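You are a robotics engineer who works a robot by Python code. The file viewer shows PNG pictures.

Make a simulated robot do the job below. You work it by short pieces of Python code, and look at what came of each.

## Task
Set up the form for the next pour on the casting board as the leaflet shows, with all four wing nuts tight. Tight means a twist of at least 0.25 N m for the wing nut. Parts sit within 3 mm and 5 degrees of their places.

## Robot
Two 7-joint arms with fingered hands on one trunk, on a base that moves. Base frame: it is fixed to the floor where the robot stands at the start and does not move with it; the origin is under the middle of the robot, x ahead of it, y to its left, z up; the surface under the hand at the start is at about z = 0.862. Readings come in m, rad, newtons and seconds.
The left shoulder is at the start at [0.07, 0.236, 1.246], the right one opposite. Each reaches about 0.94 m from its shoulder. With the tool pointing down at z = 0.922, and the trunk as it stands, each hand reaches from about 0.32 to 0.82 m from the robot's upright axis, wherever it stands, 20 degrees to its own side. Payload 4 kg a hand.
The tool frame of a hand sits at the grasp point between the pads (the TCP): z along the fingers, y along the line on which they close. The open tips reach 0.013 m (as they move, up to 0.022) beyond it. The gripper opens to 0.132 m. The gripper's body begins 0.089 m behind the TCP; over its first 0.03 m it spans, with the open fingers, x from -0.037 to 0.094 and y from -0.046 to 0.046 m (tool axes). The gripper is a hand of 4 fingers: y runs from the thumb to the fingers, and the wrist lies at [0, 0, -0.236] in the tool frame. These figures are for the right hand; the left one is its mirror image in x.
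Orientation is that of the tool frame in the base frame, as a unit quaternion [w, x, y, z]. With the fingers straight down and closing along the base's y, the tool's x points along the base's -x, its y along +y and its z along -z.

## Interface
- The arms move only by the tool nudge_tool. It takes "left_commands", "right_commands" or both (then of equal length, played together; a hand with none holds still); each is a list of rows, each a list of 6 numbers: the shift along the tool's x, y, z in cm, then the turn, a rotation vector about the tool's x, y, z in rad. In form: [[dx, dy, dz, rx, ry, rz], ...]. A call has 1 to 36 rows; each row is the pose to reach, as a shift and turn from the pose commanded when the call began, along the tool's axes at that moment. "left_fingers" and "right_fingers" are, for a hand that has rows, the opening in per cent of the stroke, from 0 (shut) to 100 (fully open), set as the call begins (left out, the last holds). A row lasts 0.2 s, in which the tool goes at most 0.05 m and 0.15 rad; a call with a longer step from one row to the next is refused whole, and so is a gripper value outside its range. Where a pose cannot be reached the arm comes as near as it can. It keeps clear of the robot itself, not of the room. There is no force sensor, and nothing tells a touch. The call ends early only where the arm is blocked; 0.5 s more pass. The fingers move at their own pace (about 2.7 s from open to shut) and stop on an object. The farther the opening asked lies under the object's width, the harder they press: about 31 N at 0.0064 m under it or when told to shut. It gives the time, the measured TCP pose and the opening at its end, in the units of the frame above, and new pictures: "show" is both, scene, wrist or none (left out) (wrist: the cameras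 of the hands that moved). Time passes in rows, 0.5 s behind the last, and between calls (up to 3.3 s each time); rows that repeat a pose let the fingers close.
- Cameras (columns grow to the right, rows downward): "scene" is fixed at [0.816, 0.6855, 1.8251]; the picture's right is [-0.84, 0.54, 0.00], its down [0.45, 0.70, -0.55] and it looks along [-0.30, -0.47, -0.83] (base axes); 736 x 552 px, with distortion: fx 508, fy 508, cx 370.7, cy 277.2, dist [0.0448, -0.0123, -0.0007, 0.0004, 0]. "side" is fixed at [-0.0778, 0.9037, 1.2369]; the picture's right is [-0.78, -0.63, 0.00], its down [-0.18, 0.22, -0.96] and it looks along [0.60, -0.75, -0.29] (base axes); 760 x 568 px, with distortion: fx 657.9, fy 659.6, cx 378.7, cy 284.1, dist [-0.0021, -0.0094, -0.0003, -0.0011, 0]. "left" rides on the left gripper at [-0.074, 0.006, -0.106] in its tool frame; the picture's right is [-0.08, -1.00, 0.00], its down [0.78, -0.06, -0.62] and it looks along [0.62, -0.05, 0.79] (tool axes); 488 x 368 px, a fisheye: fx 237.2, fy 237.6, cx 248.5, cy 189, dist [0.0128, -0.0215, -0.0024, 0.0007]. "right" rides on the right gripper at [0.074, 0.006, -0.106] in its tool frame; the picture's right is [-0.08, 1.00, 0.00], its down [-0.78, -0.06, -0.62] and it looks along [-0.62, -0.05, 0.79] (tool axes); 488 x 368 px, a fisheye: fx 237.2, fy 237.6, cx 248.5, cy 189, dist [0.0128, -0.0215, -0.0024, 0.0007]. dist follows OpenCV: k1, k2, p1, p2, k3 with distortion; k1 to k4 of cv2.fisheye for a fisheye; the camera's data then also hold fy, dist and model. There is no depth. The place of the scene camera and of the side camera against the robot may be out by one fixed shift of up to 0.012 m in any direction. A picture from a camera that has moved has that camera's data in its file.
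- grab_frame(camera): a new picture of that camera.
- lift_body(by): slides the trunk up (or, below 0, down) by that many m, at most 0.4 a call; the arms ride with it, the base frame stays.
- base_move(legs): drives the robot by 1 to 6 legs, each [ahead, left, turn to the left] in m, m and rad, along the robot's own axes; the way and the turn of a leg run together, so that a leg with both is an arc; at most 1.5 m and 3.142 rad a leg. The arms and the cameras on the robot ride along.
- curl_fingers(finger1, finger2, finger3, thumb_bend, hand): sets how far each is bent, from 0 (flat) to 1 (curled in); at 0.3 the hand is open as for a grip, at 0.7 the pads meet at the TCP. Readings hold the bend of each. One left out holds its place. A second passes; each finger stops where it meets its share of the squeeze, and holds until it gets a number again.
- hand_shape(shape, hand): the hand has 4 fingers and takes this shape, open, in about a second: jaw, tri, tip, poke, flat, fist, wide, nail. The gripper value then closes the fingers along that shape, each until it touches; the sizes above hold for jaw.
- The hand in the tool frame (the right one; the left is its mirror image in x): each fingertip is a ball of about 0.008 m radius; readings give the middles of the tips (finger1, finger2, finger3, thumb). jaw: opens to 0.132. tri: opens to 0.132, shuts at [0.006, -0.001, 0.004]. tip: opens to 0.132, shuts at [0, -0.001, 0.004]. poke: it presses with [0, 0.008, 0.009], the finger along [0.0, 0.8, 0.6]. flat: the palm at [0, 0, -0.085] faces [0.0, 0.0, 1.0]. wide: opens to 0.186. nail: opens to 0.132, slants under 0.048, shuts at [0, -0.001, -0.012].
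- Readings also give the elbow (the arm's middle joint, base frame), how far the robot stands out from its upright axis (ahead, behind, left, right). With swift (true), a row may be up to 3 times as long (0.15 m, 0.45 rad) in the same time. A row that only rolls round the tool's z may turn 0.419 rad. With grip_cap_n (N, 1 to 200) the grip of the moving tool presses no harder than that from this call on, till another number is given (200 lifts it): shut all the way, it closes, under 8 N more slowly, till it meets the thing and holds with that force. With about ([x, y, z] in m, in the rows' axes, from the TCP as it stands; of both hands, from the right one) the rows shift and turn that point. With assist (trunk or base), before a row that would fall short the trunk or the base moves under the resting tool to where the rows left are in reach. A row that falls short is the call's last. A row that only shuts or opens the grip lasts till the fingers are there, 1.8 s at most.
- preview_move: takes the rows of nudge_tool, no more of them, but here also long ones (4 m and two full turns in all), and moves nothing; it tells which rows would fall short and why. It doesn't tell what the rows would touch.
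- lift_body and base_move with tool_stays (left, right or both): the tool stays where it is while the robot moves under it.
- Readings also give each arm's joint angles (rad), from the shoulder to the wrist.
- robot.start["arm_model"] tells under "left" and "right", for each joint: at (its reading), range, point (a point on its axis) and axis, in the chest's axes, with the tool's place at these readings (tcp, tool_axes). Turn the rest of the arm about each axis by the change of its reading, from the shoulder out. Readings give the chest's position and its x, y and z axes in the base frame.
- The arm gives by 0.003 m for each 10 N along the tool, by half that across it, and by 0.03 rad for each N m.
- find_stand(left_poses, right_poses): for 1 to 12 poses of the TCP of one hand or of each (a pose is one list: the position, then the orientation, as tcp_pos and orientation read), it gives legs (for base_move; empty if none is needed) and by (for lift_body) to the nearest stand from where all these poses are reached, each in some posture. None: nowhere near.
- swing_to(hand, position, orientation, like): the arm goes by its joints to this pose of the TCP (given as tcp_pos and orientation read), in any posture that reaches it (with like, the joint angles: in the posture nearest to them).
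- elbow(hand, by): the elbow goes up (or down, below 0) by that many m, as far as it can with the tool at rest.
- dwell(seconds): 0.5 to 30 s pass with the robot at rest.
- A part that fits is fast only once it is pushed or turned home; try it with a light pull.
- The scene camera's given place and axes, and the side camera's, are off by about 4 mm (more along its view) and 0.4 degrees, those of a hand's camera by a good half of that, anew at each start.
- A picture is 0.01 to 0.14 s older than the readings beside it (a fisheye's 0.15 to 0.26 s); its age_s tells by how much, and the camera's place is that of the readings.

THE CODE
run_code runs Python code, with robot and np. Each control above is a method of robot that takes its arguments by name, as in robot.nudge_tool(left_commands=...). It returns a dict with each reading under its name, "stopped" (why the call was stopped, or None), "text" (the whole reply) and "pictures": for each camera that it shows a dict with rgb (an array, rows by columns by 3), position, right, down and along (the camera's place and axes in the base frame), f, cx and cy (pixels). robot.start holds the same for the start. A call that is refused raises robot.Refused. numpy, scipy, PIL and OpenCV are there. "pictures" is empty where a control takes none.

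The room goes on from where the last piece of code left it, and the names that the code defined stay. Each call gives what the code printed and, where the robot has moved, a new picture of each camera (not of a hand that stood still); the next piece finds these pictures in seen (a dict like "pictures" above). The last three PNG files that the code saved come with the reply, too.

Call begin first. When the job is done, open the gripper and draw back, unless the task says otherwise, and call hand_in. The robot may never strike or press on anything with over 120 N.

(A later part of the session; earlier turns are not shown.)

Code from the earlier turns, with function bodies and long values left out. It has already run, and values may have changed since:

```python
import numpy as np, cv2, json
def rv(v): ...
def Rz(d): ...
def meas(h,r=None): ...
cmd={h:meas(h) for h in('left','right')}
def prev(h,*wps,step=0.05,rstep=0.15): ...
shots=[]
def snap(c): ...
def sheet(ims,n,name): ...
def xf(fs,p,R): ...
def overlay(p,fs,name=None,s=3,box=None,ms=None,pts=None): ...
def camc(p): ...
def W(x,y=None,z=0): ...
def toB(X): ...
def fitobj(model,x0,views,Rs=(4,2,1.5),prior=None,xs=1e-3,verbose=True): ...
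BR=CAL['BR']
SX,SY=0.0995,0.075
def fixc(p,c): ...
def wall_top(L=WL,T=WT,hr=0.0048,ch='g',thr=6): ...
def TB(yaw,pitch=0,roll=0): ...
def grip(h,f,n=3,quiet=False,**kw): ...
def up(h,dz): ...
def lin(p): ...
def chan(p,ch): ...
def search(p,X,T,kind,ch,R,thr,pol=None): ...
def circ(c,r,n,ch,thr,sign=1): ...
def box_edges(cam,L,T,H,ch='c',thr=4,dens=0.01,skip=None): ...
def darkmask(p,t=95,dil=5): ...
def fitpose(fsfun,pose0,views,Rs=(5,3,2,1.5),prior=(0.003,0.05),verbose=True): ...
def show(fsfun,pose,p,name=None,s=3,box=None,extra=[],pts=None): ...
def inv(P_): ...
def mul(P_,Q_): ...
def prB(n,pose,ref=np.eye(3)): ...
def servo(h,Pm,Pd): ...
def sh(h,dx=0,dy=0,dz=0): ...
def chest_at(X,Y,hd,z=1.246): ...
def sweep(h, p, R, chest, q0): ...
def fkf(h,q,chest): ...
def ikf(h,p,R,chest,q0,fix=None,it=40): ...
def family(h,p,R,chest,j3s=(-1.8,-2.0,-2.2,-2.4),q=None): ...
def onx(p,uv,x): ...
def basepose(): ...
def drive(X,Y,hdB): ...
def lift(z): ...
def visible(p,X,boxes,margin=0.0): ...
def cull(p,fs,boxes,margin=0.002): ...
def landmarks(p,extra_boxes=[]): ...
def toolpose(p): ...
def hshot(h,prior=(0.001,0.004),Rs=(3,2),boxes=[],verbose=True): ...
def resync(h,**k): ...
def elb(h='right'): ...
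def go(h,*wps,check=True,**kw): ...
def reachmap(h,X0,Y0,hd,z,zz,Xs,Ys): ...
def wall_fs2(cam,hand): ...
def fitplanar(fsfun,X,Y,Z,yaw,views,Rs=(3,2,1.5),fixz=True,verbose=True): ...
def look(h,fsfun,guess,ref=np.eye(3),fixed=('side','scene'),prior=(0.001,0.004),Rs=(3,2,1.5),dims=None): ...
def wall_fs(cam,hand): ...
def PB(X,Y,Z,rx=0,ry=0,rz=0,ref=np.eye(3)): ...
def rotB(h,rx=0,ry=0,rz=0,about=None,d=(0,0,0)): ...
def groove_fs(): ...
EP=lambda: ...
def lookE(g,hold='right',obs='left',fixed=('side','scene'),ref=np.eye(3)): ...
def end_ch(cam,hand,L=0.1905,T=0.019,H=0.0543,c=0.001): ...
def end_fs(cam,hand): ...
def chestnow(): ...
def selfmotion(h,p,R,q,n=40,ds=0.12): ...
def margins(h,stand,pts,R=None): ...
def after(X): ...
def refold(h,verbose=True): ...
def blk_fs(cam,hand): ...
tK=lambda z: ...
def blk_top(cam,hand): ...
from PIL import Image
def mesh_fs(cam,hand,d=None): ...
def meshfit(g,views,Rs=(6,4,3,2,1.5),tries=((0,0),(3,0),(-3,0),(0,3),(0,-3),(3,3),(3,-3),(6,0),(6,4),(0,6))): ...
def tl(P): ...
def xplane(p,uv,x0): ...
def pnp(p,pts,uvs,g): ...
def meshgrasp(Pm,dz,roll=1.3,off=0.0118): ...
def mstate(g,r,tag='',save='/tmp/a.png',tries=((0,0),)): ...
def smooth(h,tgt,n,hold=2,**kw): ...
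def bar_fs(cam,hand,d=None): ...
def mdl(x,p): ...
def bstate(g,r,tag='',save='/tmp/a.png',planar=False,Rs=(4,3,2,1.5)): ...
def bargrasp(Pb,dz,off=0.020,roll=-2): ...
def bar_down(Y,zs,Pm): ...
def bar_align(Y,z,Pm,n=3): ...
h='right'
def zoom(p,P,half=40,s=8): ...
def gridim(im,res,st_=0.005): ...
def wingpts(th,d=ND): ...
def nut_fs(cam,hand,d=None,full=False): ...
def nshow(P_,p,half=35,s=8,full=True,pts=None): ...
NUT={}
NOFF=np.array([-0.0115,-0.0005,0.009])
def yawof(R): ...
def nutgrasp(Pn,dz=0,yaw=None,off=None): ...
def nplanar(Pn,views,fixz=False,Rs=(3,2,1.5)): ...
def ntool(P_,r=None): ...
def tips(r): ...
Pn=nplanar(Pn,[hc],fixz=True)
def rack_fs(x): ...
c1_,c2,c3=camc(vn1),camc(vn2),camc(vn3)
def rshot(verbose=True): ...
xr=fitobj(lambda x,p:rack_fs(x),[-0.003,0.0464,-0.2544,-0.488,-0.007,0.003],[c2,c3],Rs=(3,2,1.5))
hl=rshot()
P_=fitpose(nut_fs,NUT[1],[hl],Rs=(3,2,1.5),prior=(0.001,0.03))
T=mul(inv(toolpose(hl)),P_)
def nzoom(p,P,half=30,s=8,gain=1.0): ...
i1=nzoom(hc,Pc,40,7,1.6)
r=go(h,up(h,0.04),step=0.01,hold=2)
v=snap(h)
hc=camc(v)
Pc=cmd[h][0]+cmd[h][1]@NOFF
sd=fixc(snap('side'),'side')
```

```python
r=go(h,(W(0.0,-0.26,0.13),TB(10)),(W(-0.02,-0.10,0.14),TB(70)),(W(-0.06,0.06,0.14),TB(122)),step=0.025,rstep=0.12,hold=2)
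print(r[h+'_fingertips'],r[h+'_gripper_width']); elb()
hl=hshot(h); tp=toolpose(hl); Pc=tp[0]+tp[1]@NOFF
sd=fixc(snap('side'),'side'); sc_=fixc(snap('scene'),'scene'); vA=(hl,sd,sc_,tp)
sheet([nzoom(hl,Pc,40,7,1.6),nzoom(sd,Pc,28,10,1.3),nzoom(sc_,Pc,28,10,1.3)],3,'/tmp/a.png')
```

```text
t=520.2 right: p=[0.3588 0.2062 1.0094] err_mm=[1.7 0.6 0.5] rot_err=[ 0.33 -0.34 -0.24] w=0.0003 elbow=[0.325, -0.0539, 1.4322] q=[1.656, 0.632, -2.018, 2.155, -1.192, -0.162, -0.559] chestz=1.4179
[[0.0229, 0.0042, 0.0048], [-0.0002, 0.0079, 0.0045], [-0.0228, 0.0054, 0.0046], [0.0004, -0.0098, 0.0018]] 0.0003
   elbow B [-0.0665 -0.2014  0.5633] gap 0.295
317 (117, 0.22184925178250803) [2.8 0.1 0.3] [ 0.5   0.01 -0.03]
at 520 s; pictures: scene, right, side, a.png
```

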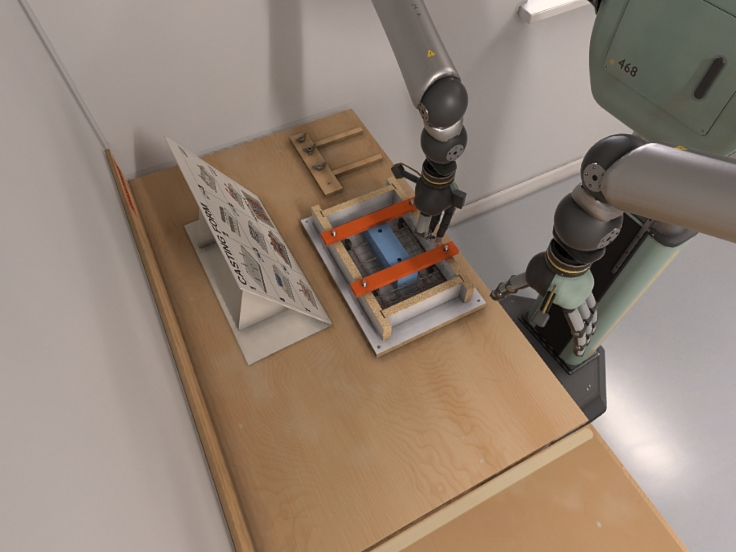

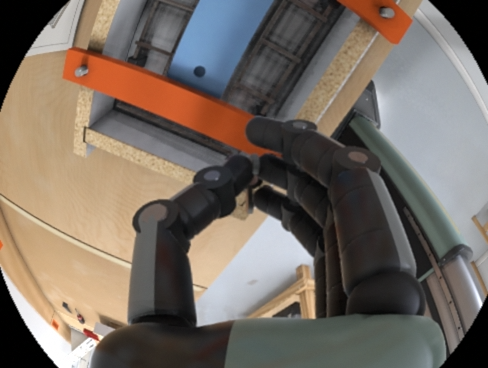

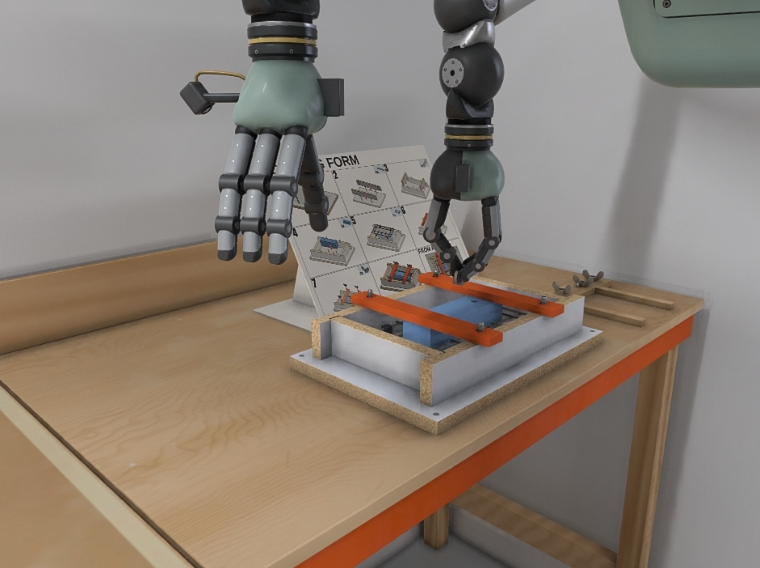

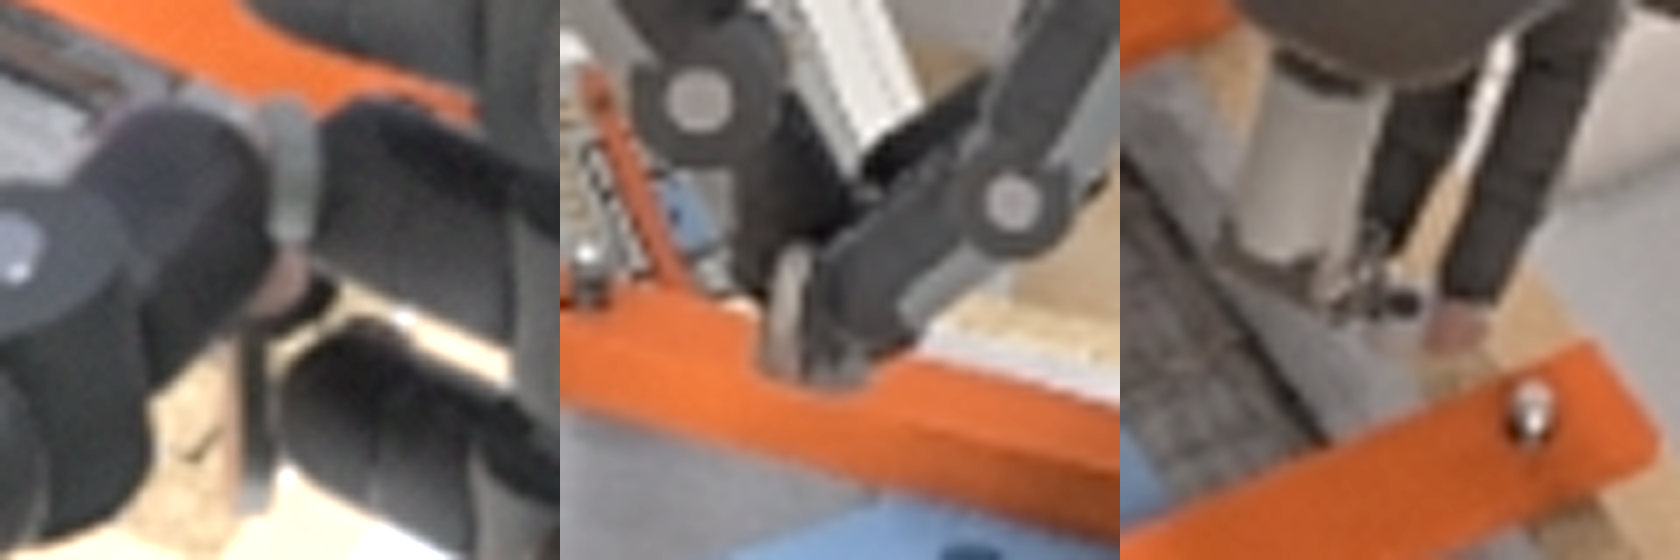

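```python
def Lview(Pn,az,el,dist,off=12):
    """left tool pose whose camera sees Pn at dist, looking along azimuth az, elevation el (deg, B frame); Pn appears off deg from tool z toward the hand"""
    d=BR@np.array([np.cos(np.radians(az))*np.cos(np.radians(el)),np.sin(np.radians(az))*np.cos(np.radians(el)),np.sin(np.radians(el))])
    e=np.radians(el+off); z=BR@np.array([np.cos(np.radians(az))*np.cos(e),np.sin(np.radians(az))*np.cos(e),np.sin(e)])
    x=np.array([0,0,-1.])+z*z[2]; x/=np.linalg.norm(x); R=np.c_[x,np.cross(z,x),z]
    c=Pn-d*dist
    return (c-R@np.array([-0.074,0.006,-0.106]),R)
for Pn_,az,el in [(W(-0.02,0.08,0.28),-50,5),(W(0.0,0.10,0.30),-40,5),(W(0.03,0.12,0.30),-30,5),(W(0.03,0.12,0.30),-45,-10)]:
    g=Lview(Pn_,az,el,0.14,8); print(np.round(toB(g[0]),3),np.round(toB(g[0]-0.236*g[1][:,2]),3)); print(prev('left',g)['text'][:420])
```

```text
[-0.037  0.091  0.22 ] [-0.185  0.267  0.166]
left hand would fall short: row 13, 14, 15 (row 13: joint 3, 6 at its end (1 is at the shoulder); short by 0.015 m and 0.14 rad; another posture of the arm reaches the last pose; with assist the robot looks for a place from which the rows are in reach)
left fingertips at the last pose, as now bent (base frame): [[0.444, 0.278, 1.112], [0.447, 0.274, 1.09], [0.45, 0.269, 1.067], [0.322, 0.19, 1.089]]
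[-0.019  0.108  0.24 ] [-0.195  0.256  0.186]
left hand would fall short: row 8, 9, 10, 11, 12, 13, 14 (row 8: joint 5 at its end (1 is at the shoulder); short by 0.018 m and 0.157 rad; another posture of the arm reaches the last pose; with assist the robot looks for a place from which the rows are in reach)
left fingertips at the last pose, as now bent (base frame): [[0.455, 0.303, 1.132], [0.459, 0.299, 1.109], [0.463, 0.295, 1.087], [0.351, 0.195, 1.109]]
[0.01  0.125 0.24 ] [-0.189  0.24   0.186]
left hand would fall short: row 8, 9, 10, 11, 12, 13, 14 (row 8: joint 5 at its end (1 is at the shoulder); short by 0.017 m and 0.14 rad; another posture of the arm reaches the last pose; with assist the robot looks for a place from which the rows are in reach)
left fingertips at the last pose, as now bent (base frame): [[0.476, 0.325, 1.132], [0.48, 0.322, 1.109], [0.485, 0.318, 1.087], [0.392, 0.201, 1.109]]
[0.001 0.14  0.247] [-0.165  0.307  0.255]
left hand would fall short: row 9, 10, 11, 12, 13 (row 9: joint 3, 7 at its end (1 is at the shoulder); short by 0.01 m and 0.105 rad; another posture of the arm reaches the last pose; with assist the robot looks for a place from which the rows are in reach)
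left fingertips at the last pose, as now bent (base frame): [[0.487, 0.324, 1.138], [0.486, 0.324, 1.115], [0.486, 0.324, 1.092], [0.37, 0.23, 1.115]]
at 520 s; pictures: scene, side
```

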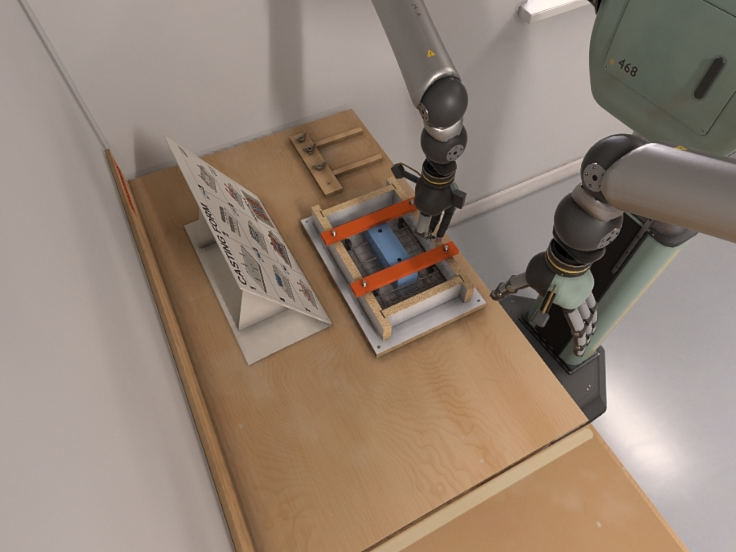

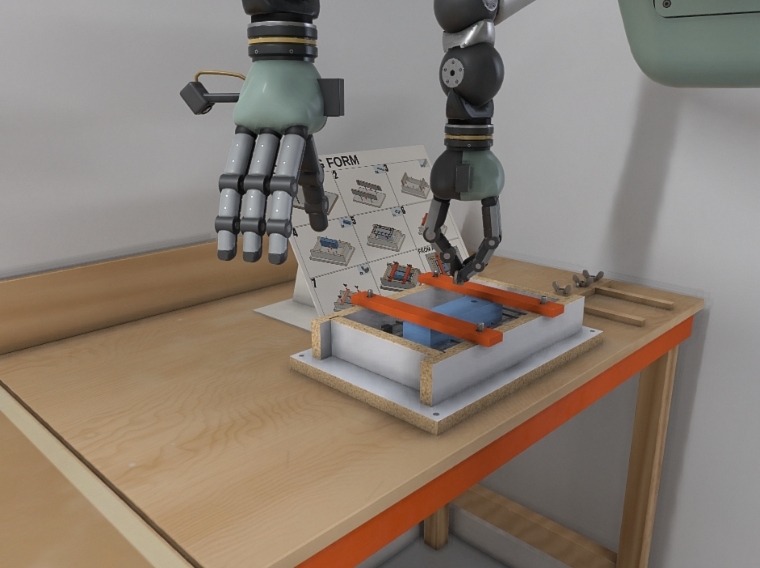

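```python
def ninhand(x=-11.5,y=-0.5,z=9.4,wing=0,roll=0,pitch=0):
    # nut frame in the tool frame; roll>0: hub swings to the thumb side (about the pinch line)
    R=rv([0,0,np.radians(wing)])@rv([np.radians(roll),0,0])@rv([0,np.radians(pitch),0])@np.diag([-1,1,-1.])
    return (np.array([x,y,z])/1000,R)
def gain(p,g=1.6,gam=0.8):
    q={k:v for k,v in p.items() if not k.startswith('_')}; q['rgb']=np.clip(255*((p['rgb']/255.)*g)**gam,0,255).astype(np.uint8); return q
vB=camc(shots[315]); print(shots[315]['cam'])
tB=shots[315]['cmd']
hl,sd,sc_,tp=vA
ims=[]
for ro in (0,7,14):
    T=ninhand(-11.8,-0.9-np.sin(np.radians(ro))*8,9.4,9,ro)
    ims+= [nshow(mul(tB,T),gain(vB),40,6),nshow(mul(tp,T),gain(sd,1.3),20,12)]
sheet(ims[::2]+ims[1::2],3,'/tmp/a.png')
```

```text
right
at 520 s; pictures: a.png
```

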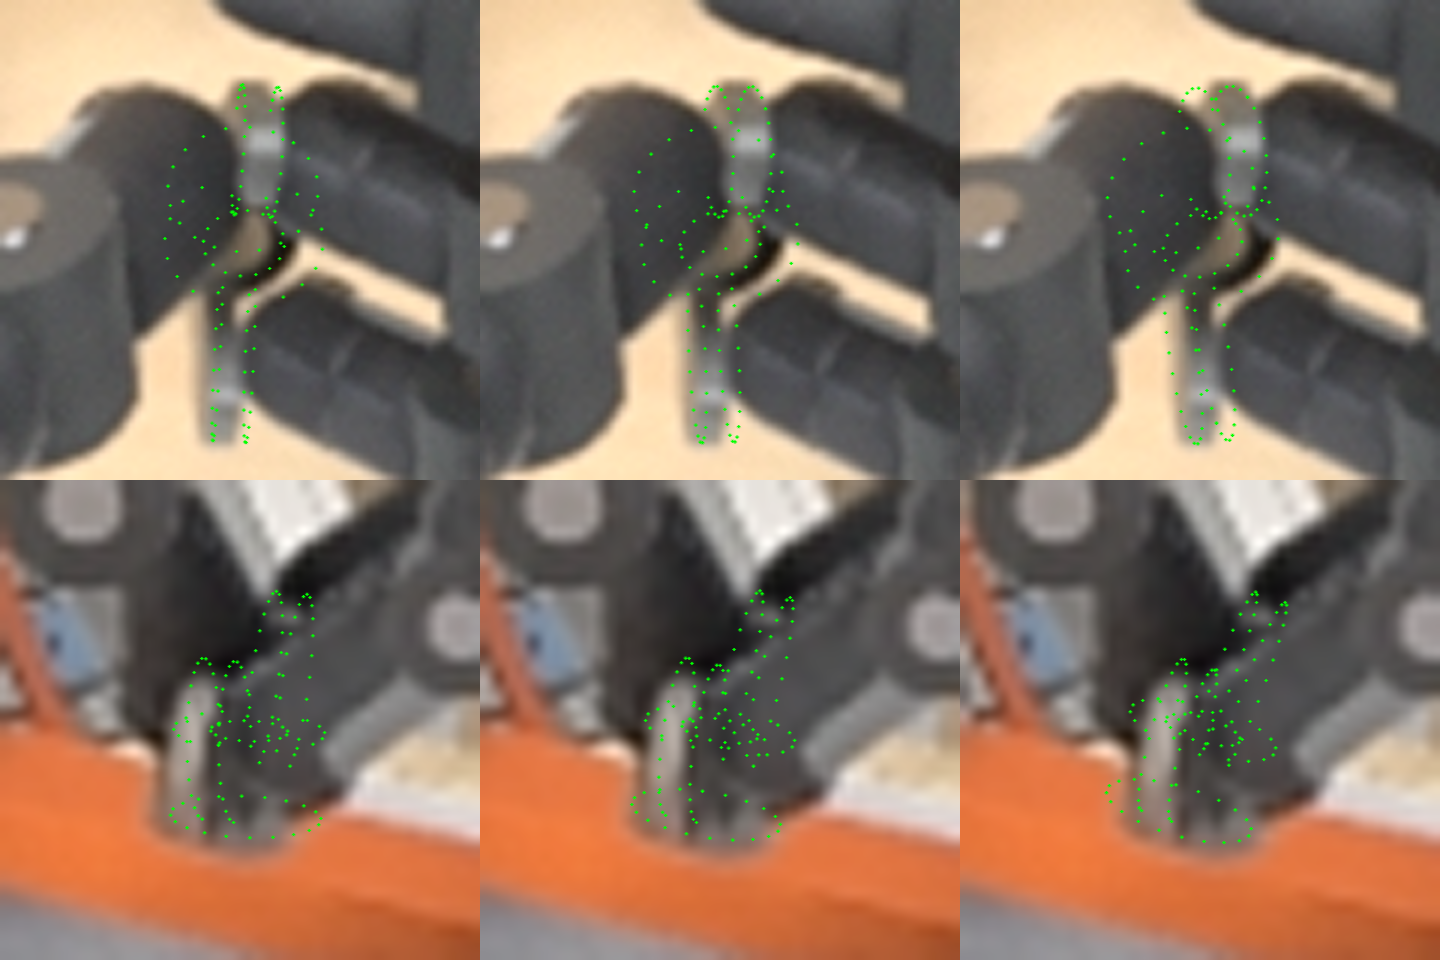

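```python
TN=ninhand(-11.8,-3.0,9.8,10,9.5)
def nutat(X,Y,Z,yaw): return (W(X,Y,Z),BR@Rz(yaw))
def toolfor(Pn,T=None): return mul(Pn,inv(TN if T is None else T))
sX,sY=-SX,SY
print(yawof(mul(cmd[h],TN)[1]))
g1=toolfor(nutat(sX,sY,0.125,160)); g2=toolfor(nutat(sX,sY,0.099,206))
print(prev(h,g1,g2)['text'][:300])
r=go(h,g1,g2,step=0.02,rstep=0.12,hold=3); print(r[h+'_fingertips'])
hl=hshot(h); tp=toolpose(hl); Pn=mul(tp,TN); prB('nut',Pn,Rz(206))
sd=fixc(snap('side'),'side'); sc_=fixc(snap('scene'),'scene')
stp=[W(sX,sY,0.077)]
sheet([nshow(Pn,gain(hl),40,6,pts=stp),nshow(Pn,gain(sd,1.3),20,12,pts=stp),nshow(Pn,gain(sc_,1.3),20,12,pts=stp),zoom(gain(hl),Pn[0],40,6)[0],zoom(gain(sd,1.3),Pn[0],20,12)[0],zoom(gain(sc_,1.3),Pn[0],20,12)[0]],3,'/tmp/a.png')
```

```text
112.00000000000001
every row is in reach
right fingertips at the last pose, as now bent (base frame): [[0.354, 0.237, 0.974], [0.336, 0.223, 0.974], [0.315, 0.213, 0.975], [0.327, 0.238, 0.973]]
t=523.9 right: p=[0.3319 0.2302 0.9791] err_mm=[1.5 0.9 1.4] rot_err=[-0.03 -0.11 -0.49] w=0.0003 elbow=[0.3676, 0.0465, 1.4375] q=[1.676, 0.311, -2.169, 2.149, -1.204, -0.241, -1.883] chestz=1.4193
[[0.0229, 0.0042, 0.0048], [-0.0002, 0.0079, 0.0045], [-0.0228, 0.0038, 0.0047], [0.0004, -0.0098, 0.0018]]
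320 (133, 0.2294175509107434) [1.2 2.  2. ] [-0.15 -0.   -0.32]
nut [-98.82  77.18 101.16] rot(B) [-0.15 -0.02 -0.32]
at 524 s; pictures: scene, right, side, a.png
```

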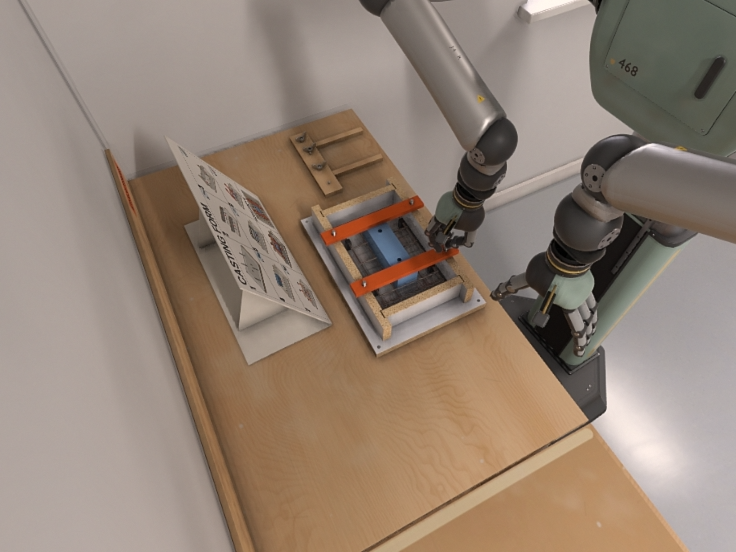

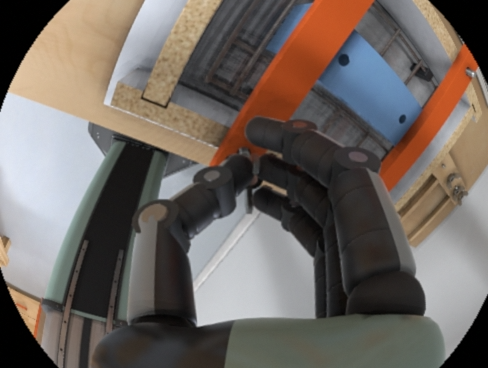

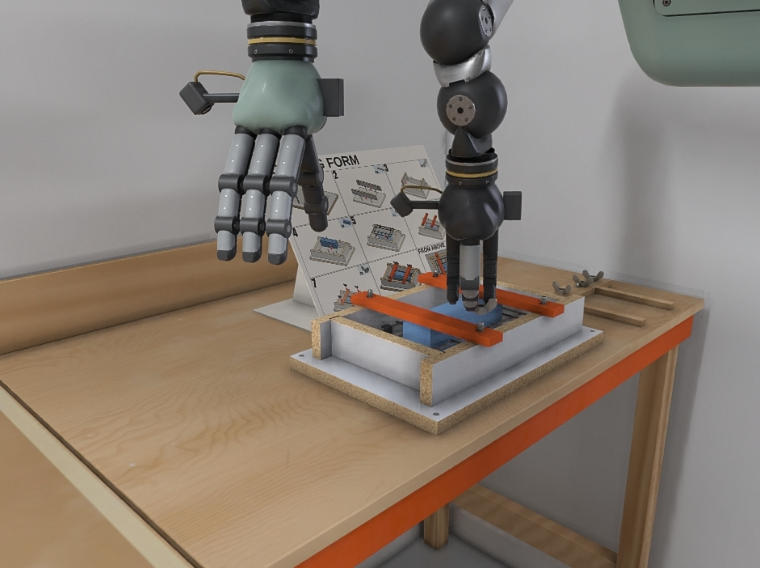

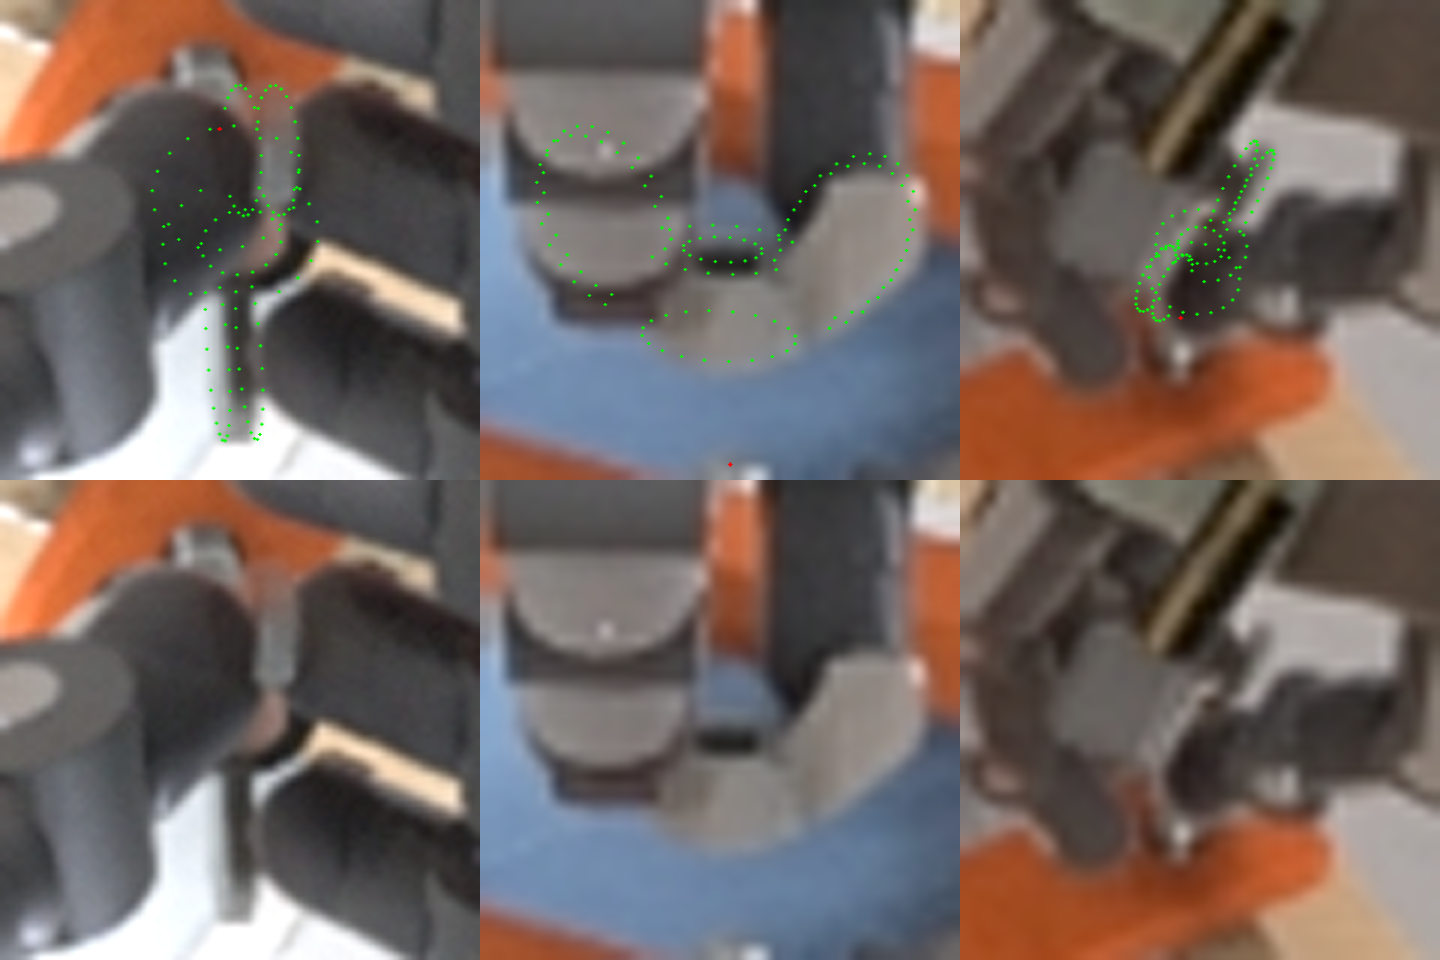

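```python
TN=ninhand(-12.1,-3.0,10.6,10,9.5)
def studring(X,Y): return [W(X+0.004*np.cos(a),Y+0.004*np.sin(a),z) for z in(0.0667,0.0755) for a in np.arange(10)*np.pi/5]
def nview(X,Y,name='/tmp/a.png',Pn=None,raw=True):
    hl=hshot(h); tp=toolpose(hl)
    if Pn is None: Pn=mul(tp,TN)
    prB('nut',Pn,Rz(yawof(Pn[1]))); print(' yaw',round(yawof(Pn[1]),1),'off',np.round(1000*(toB(Pn[0])[:2]-[X,Y]),2))
    sd=fixc(snap('side'),'side'); sc_=fixc(snap('scene'),'scene'); stp=studring(X,Y); c=W(X,Y,0.082)
    ims=[];ims2=[]
    for p,g,hf,s in((hl,1.6,40,6),(sd,1.3,24,10),(sc_,1.3,20,12)):
        q=gain(p,g); z,b=zoom(q,c,hf,s); ims.append(overlay(q,xf(nut_fs(0,0,full=True),*Pn),None,s,b,None,stp)); ims2.append(z)
    sheet(ims+(ims2 if raw else []),3,name); return Pn,hl,sd,sc_
Pn=mul(tp,TN); e=toB(Pn[0])*1000-[sX*1000,sY*1000,89.5]; print(e)
r=go(h,sh(h,*(-e)),step=0.004,hold=3)
Pn,hl,sd,sc_=nview(sX,sY)
```

```text
[ 0.498   1.8816 10.879 ]
t=525.2 right: p=[0.3313 0.2266 0.9672] err_mm=[ 1.6 -0.8  0.4] rot_err=[-0.14 -0.14 -0.49] w=0.0003 elbow=[0.3706, 0.0475, 1.4266] q=[1.649, 0.311, -2.185, 2.129, -1.189, -0.267, -1.901] chestz=1.4193
323 (128, 0.1782802822247775) [1.9 0.9 0.6] [-0.17  0.01 -0.43]
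nut [-98.8   74.08  88.13] rot(B) [-0.17 -0.01  0.  ]
 yaw -154.4 off [ 0.7  -0.92]
at 525 s; pictures: scene, right, side, a.png
```

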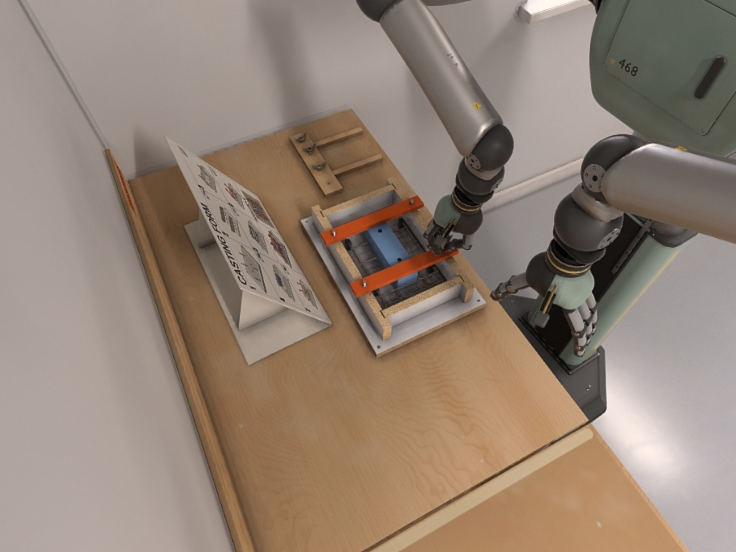

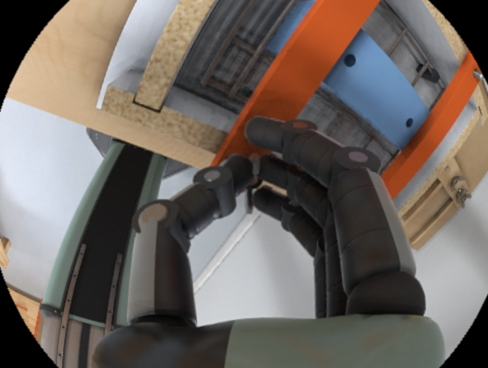

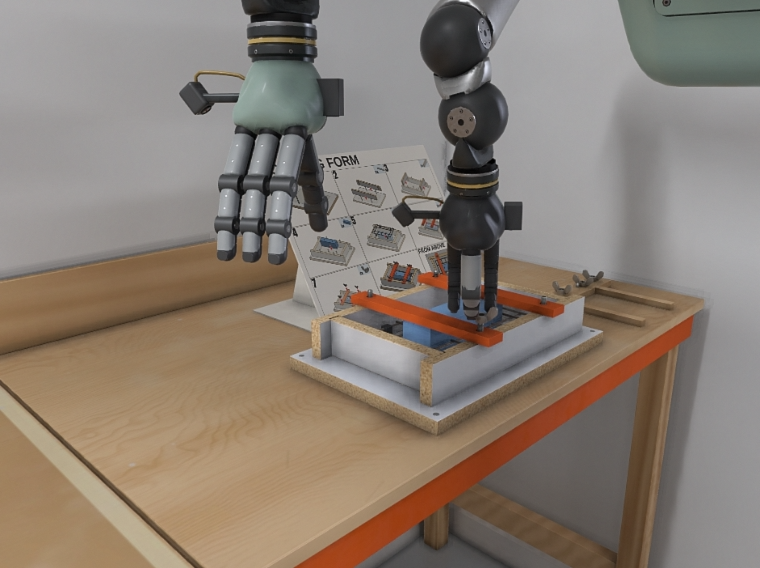

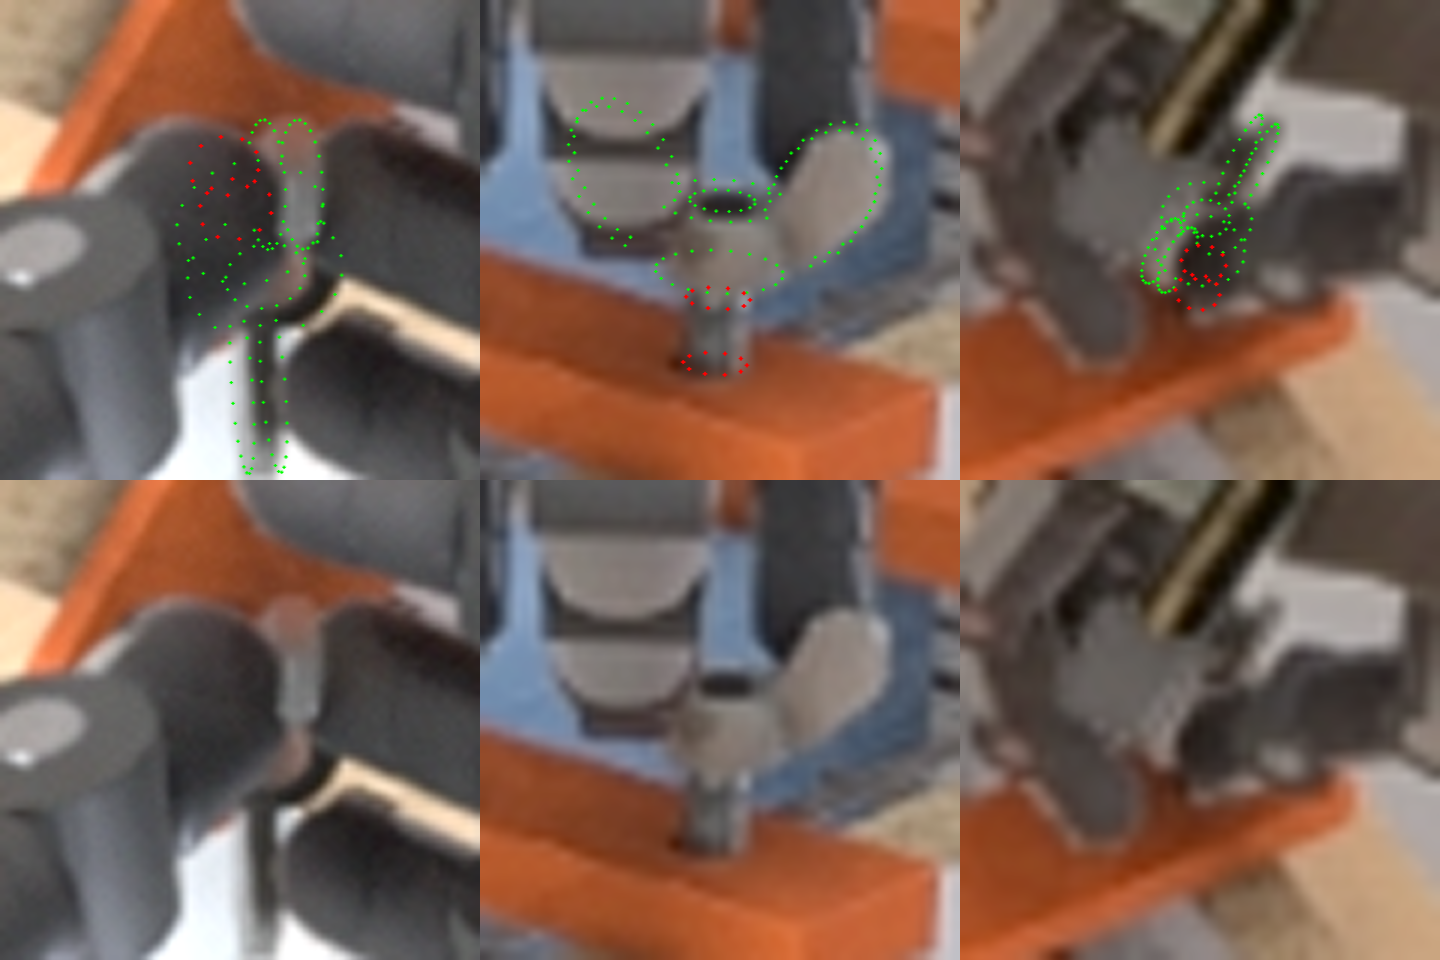

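```python
r=go(h,sh(h,-0.3,1.0,-0.5),hold=1,quiet=True)
r=go(h,sh(h,0,0,-3.0),step=0.001,hold=2); print(r[h+'_fingertips'])
Pn,hl,sd,sc_=nview(sX,sY)
```

```text
t=526.9 right: p=[0.3312 0.2304 0.9643] err_mm=[1.7 1.9 1. ] rot_err=[-0.03 -0.12 -0.6 ] w=0.0003 elbow=[0.3679, 0.0466, 1.426] q=[1.641, 0.304, -2.189, 2.119, -1.185, -0.272, -1.902] chestz=1.4193
[[0.0229, 0.0042, 0.0048], [-0.0002, 0.0079, 0.0045], [-0.0228, 0.0038, 0.0047], [0.0004, -0.0098, 0.0018]]
326 (127, 0.20322643822703162) [2.6 2.1 0.4] [-0.19 -0.03 -0.51]
nut [-98.49  76.33  84.4 ] rot(B) [-0.19 -0.05  0.  ]
 yaw -154.5 off [1.01 1.33]
at 527 s; pictures: scene, right, side, a.png
```

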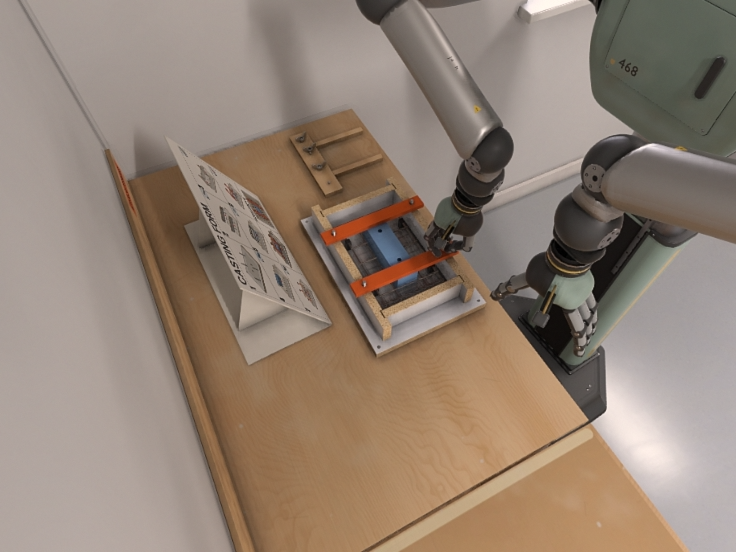

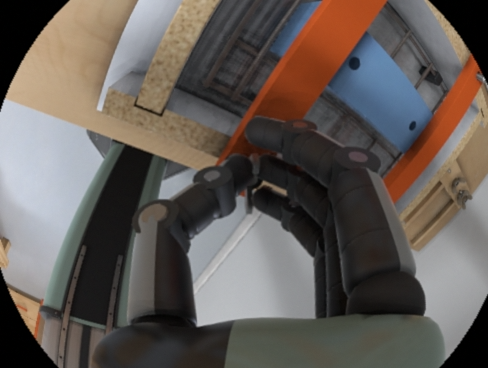

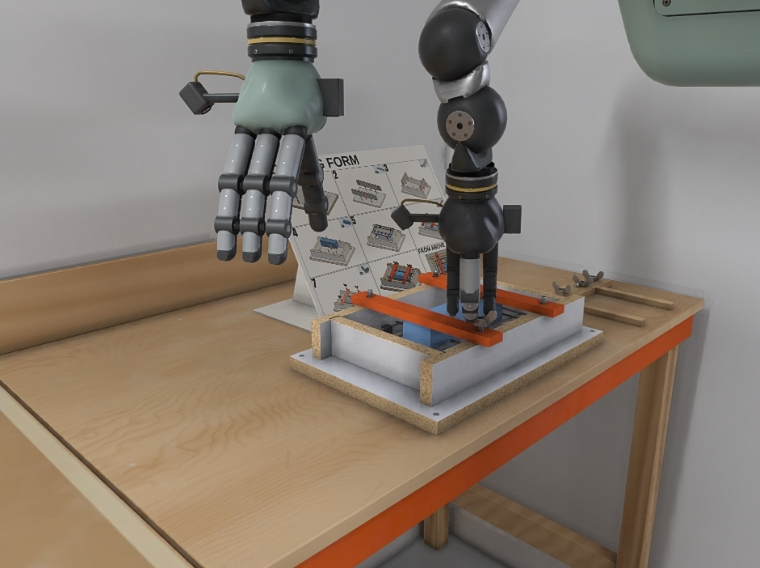

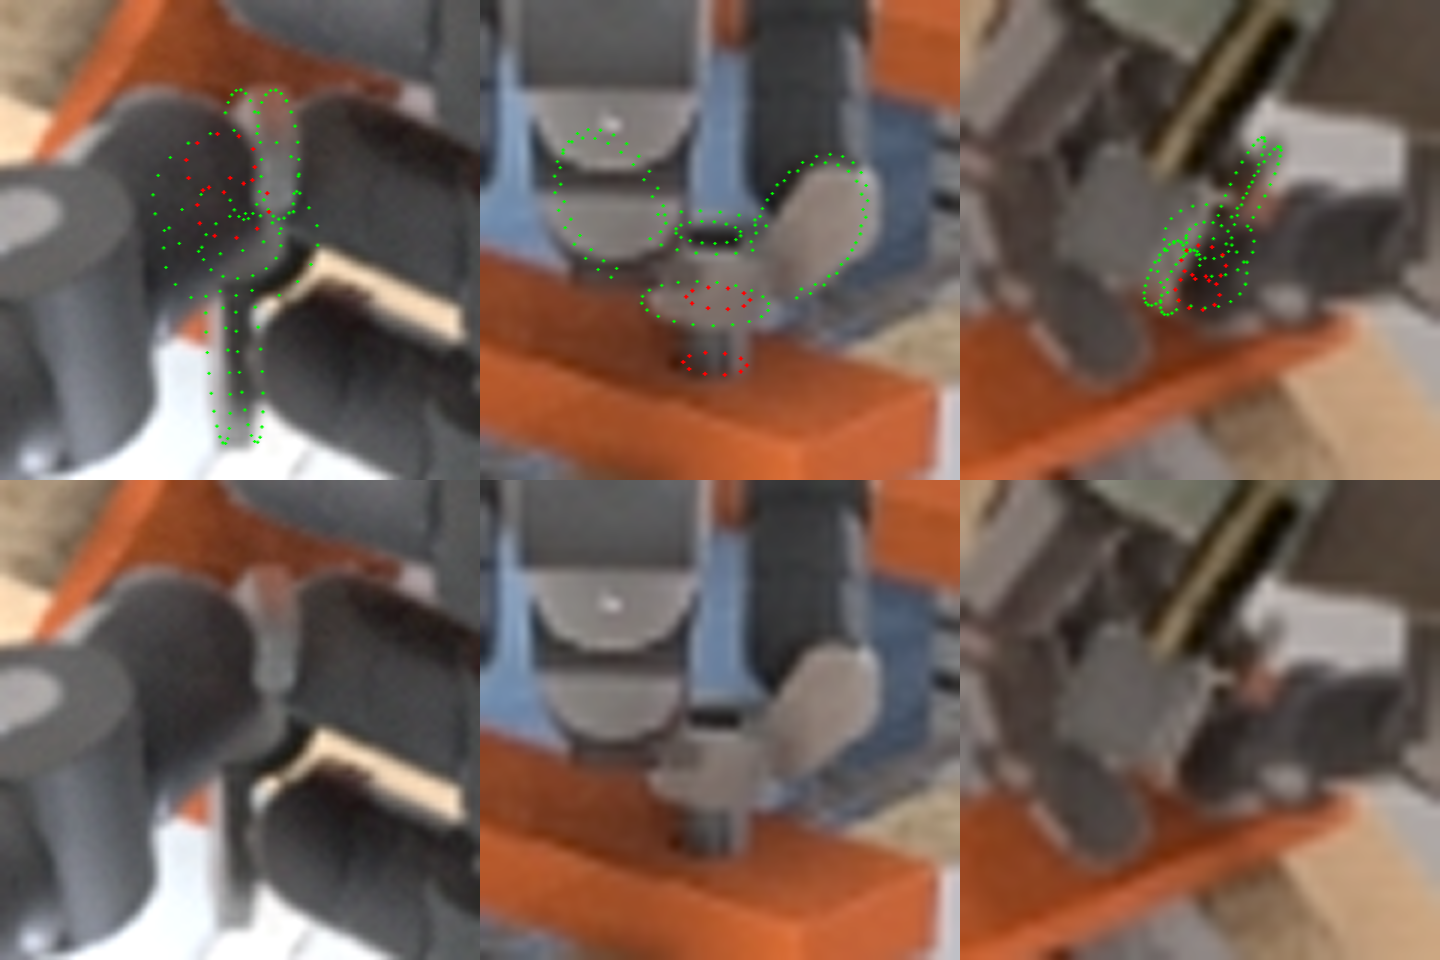

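```python
def zerr(r):
    hl=hshot(h,verbose=False); tp=toolpose(hl); e=BR.T@(tp[0]-cmd[h][0])*1000
    print('cmdZ nut',round(toB(mul(cmd[h],TN)[0])[2]*1000,1),'vis-cmd',np.round(e,1),'read-cmd',np.round(BR.T@(meas(h)[0]-cmd[h][0])*1000,1),'w',r[h+'_gripper_width'],np.round(1000*np.array(r[h+'_fingertips'])[1:,1:],1).tolist())
    return hl
for i in range(2):
    r=go(h,sh(h,-0.15,-0.25,-1.2),hold=2,quiet=True); zerr(r)
Pn,hl,sd,sc_=nview(sX,sY)
```

```text
cmdZ nut 82.6 vis-cmd [1.6 2.2 0.9] read-cmd [1.  1.2 0.9] w 0.0003 [[7.9, 4.5], [3.8, 4.7], [-9.8, 1.8]]
cmdZ nut 81.4 vis-cmd [1.6 2.4 1.1] read-cmd [1.1 1.8 0.8] w 0.0003 [[7.9, 4.5], [3.8, 4.7], [-9.8, 1.8]]
331 (133, 0.20327636508804503) [2.2 2.  1.1] [-0.16 -0.03 -0.49]
nut [-99.27  75.81  82.67] rot(B) [-0.15 -0.05  0.  ]
 yaw -154.5 off [0.23 0.81]
at 528 s; pictures: scene, side, a.png
```

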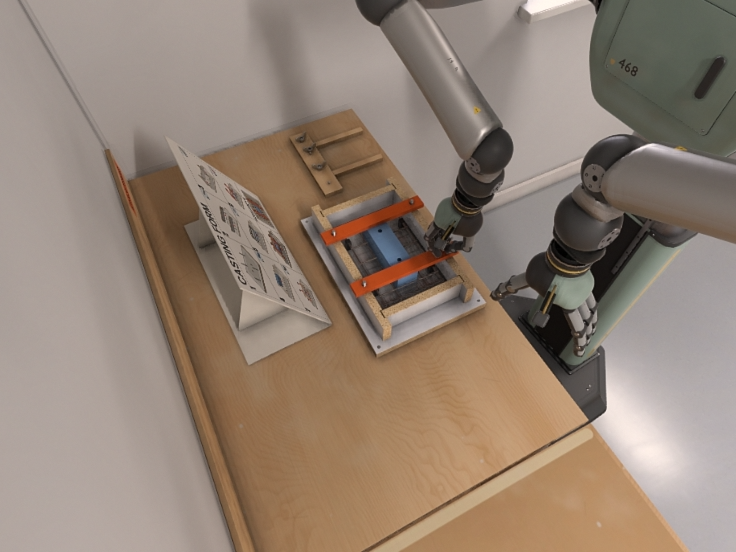

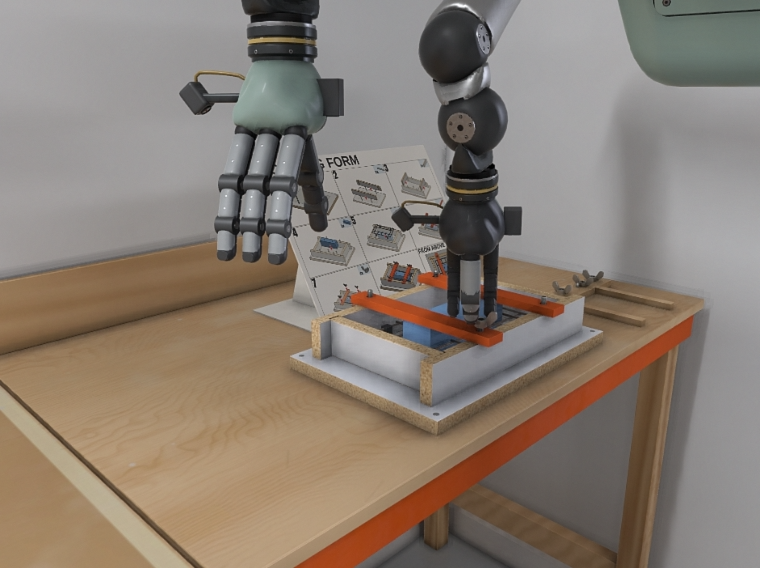

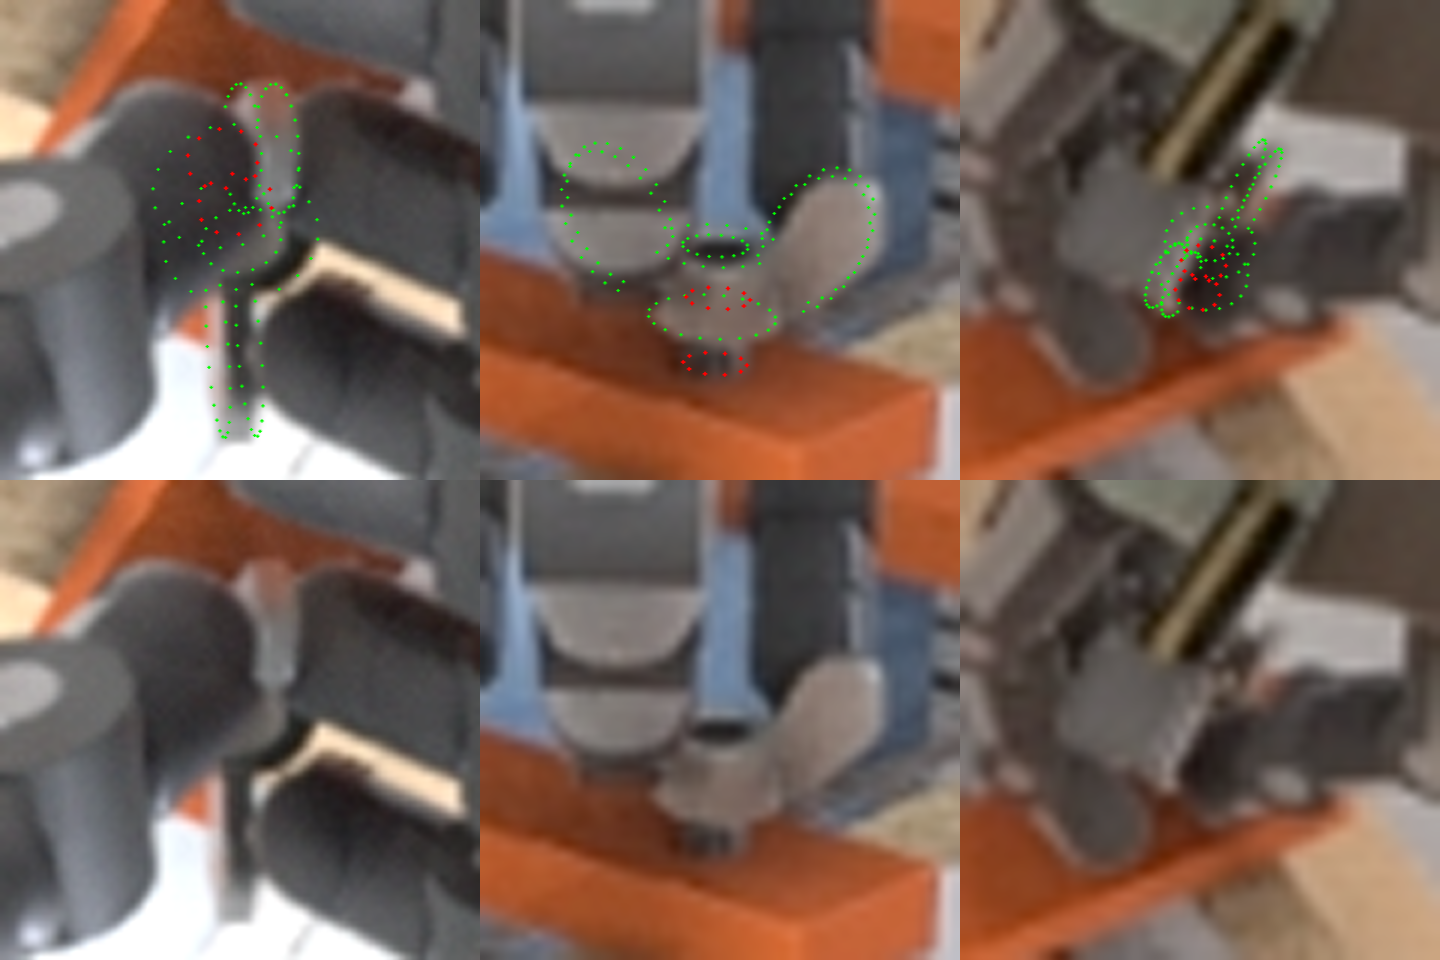

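```python
for i in range(2):
    r=go(h,sh(h,0,0,-1.0),hold=2,quiet=True); zerr(r)
Pn,hl,sd,sc_=nview(sX,sY)
```

```text
cmdZ nut 80.4 vis-cmd [1.6 2.  1. ] read-cmd [2.5 0.2 1.4] w 0.0003 [[8.1, 5.8], [5.4, 4.8], [-9.8, 1.8]]
cmdZ nut 79.4 vis-cmd [1.5 2.  1.8] read-cmd [2.5 0.2 2.1] w 0.0003 [[8.1, 5.8], [5.4, 4.8], [-8.1, 2.9]]
336 (129, 0.20751047803528344) [2.  1.6 1.8] [-0.12 -0.07 -0.44]
nut [-99.29  75.37  81.28] rot(B) [-0.11 -0.08 -0.  ]
 yaw -154.4 off [0.21 0.37]
at 530 s; pictures: scene, side, a.png
```

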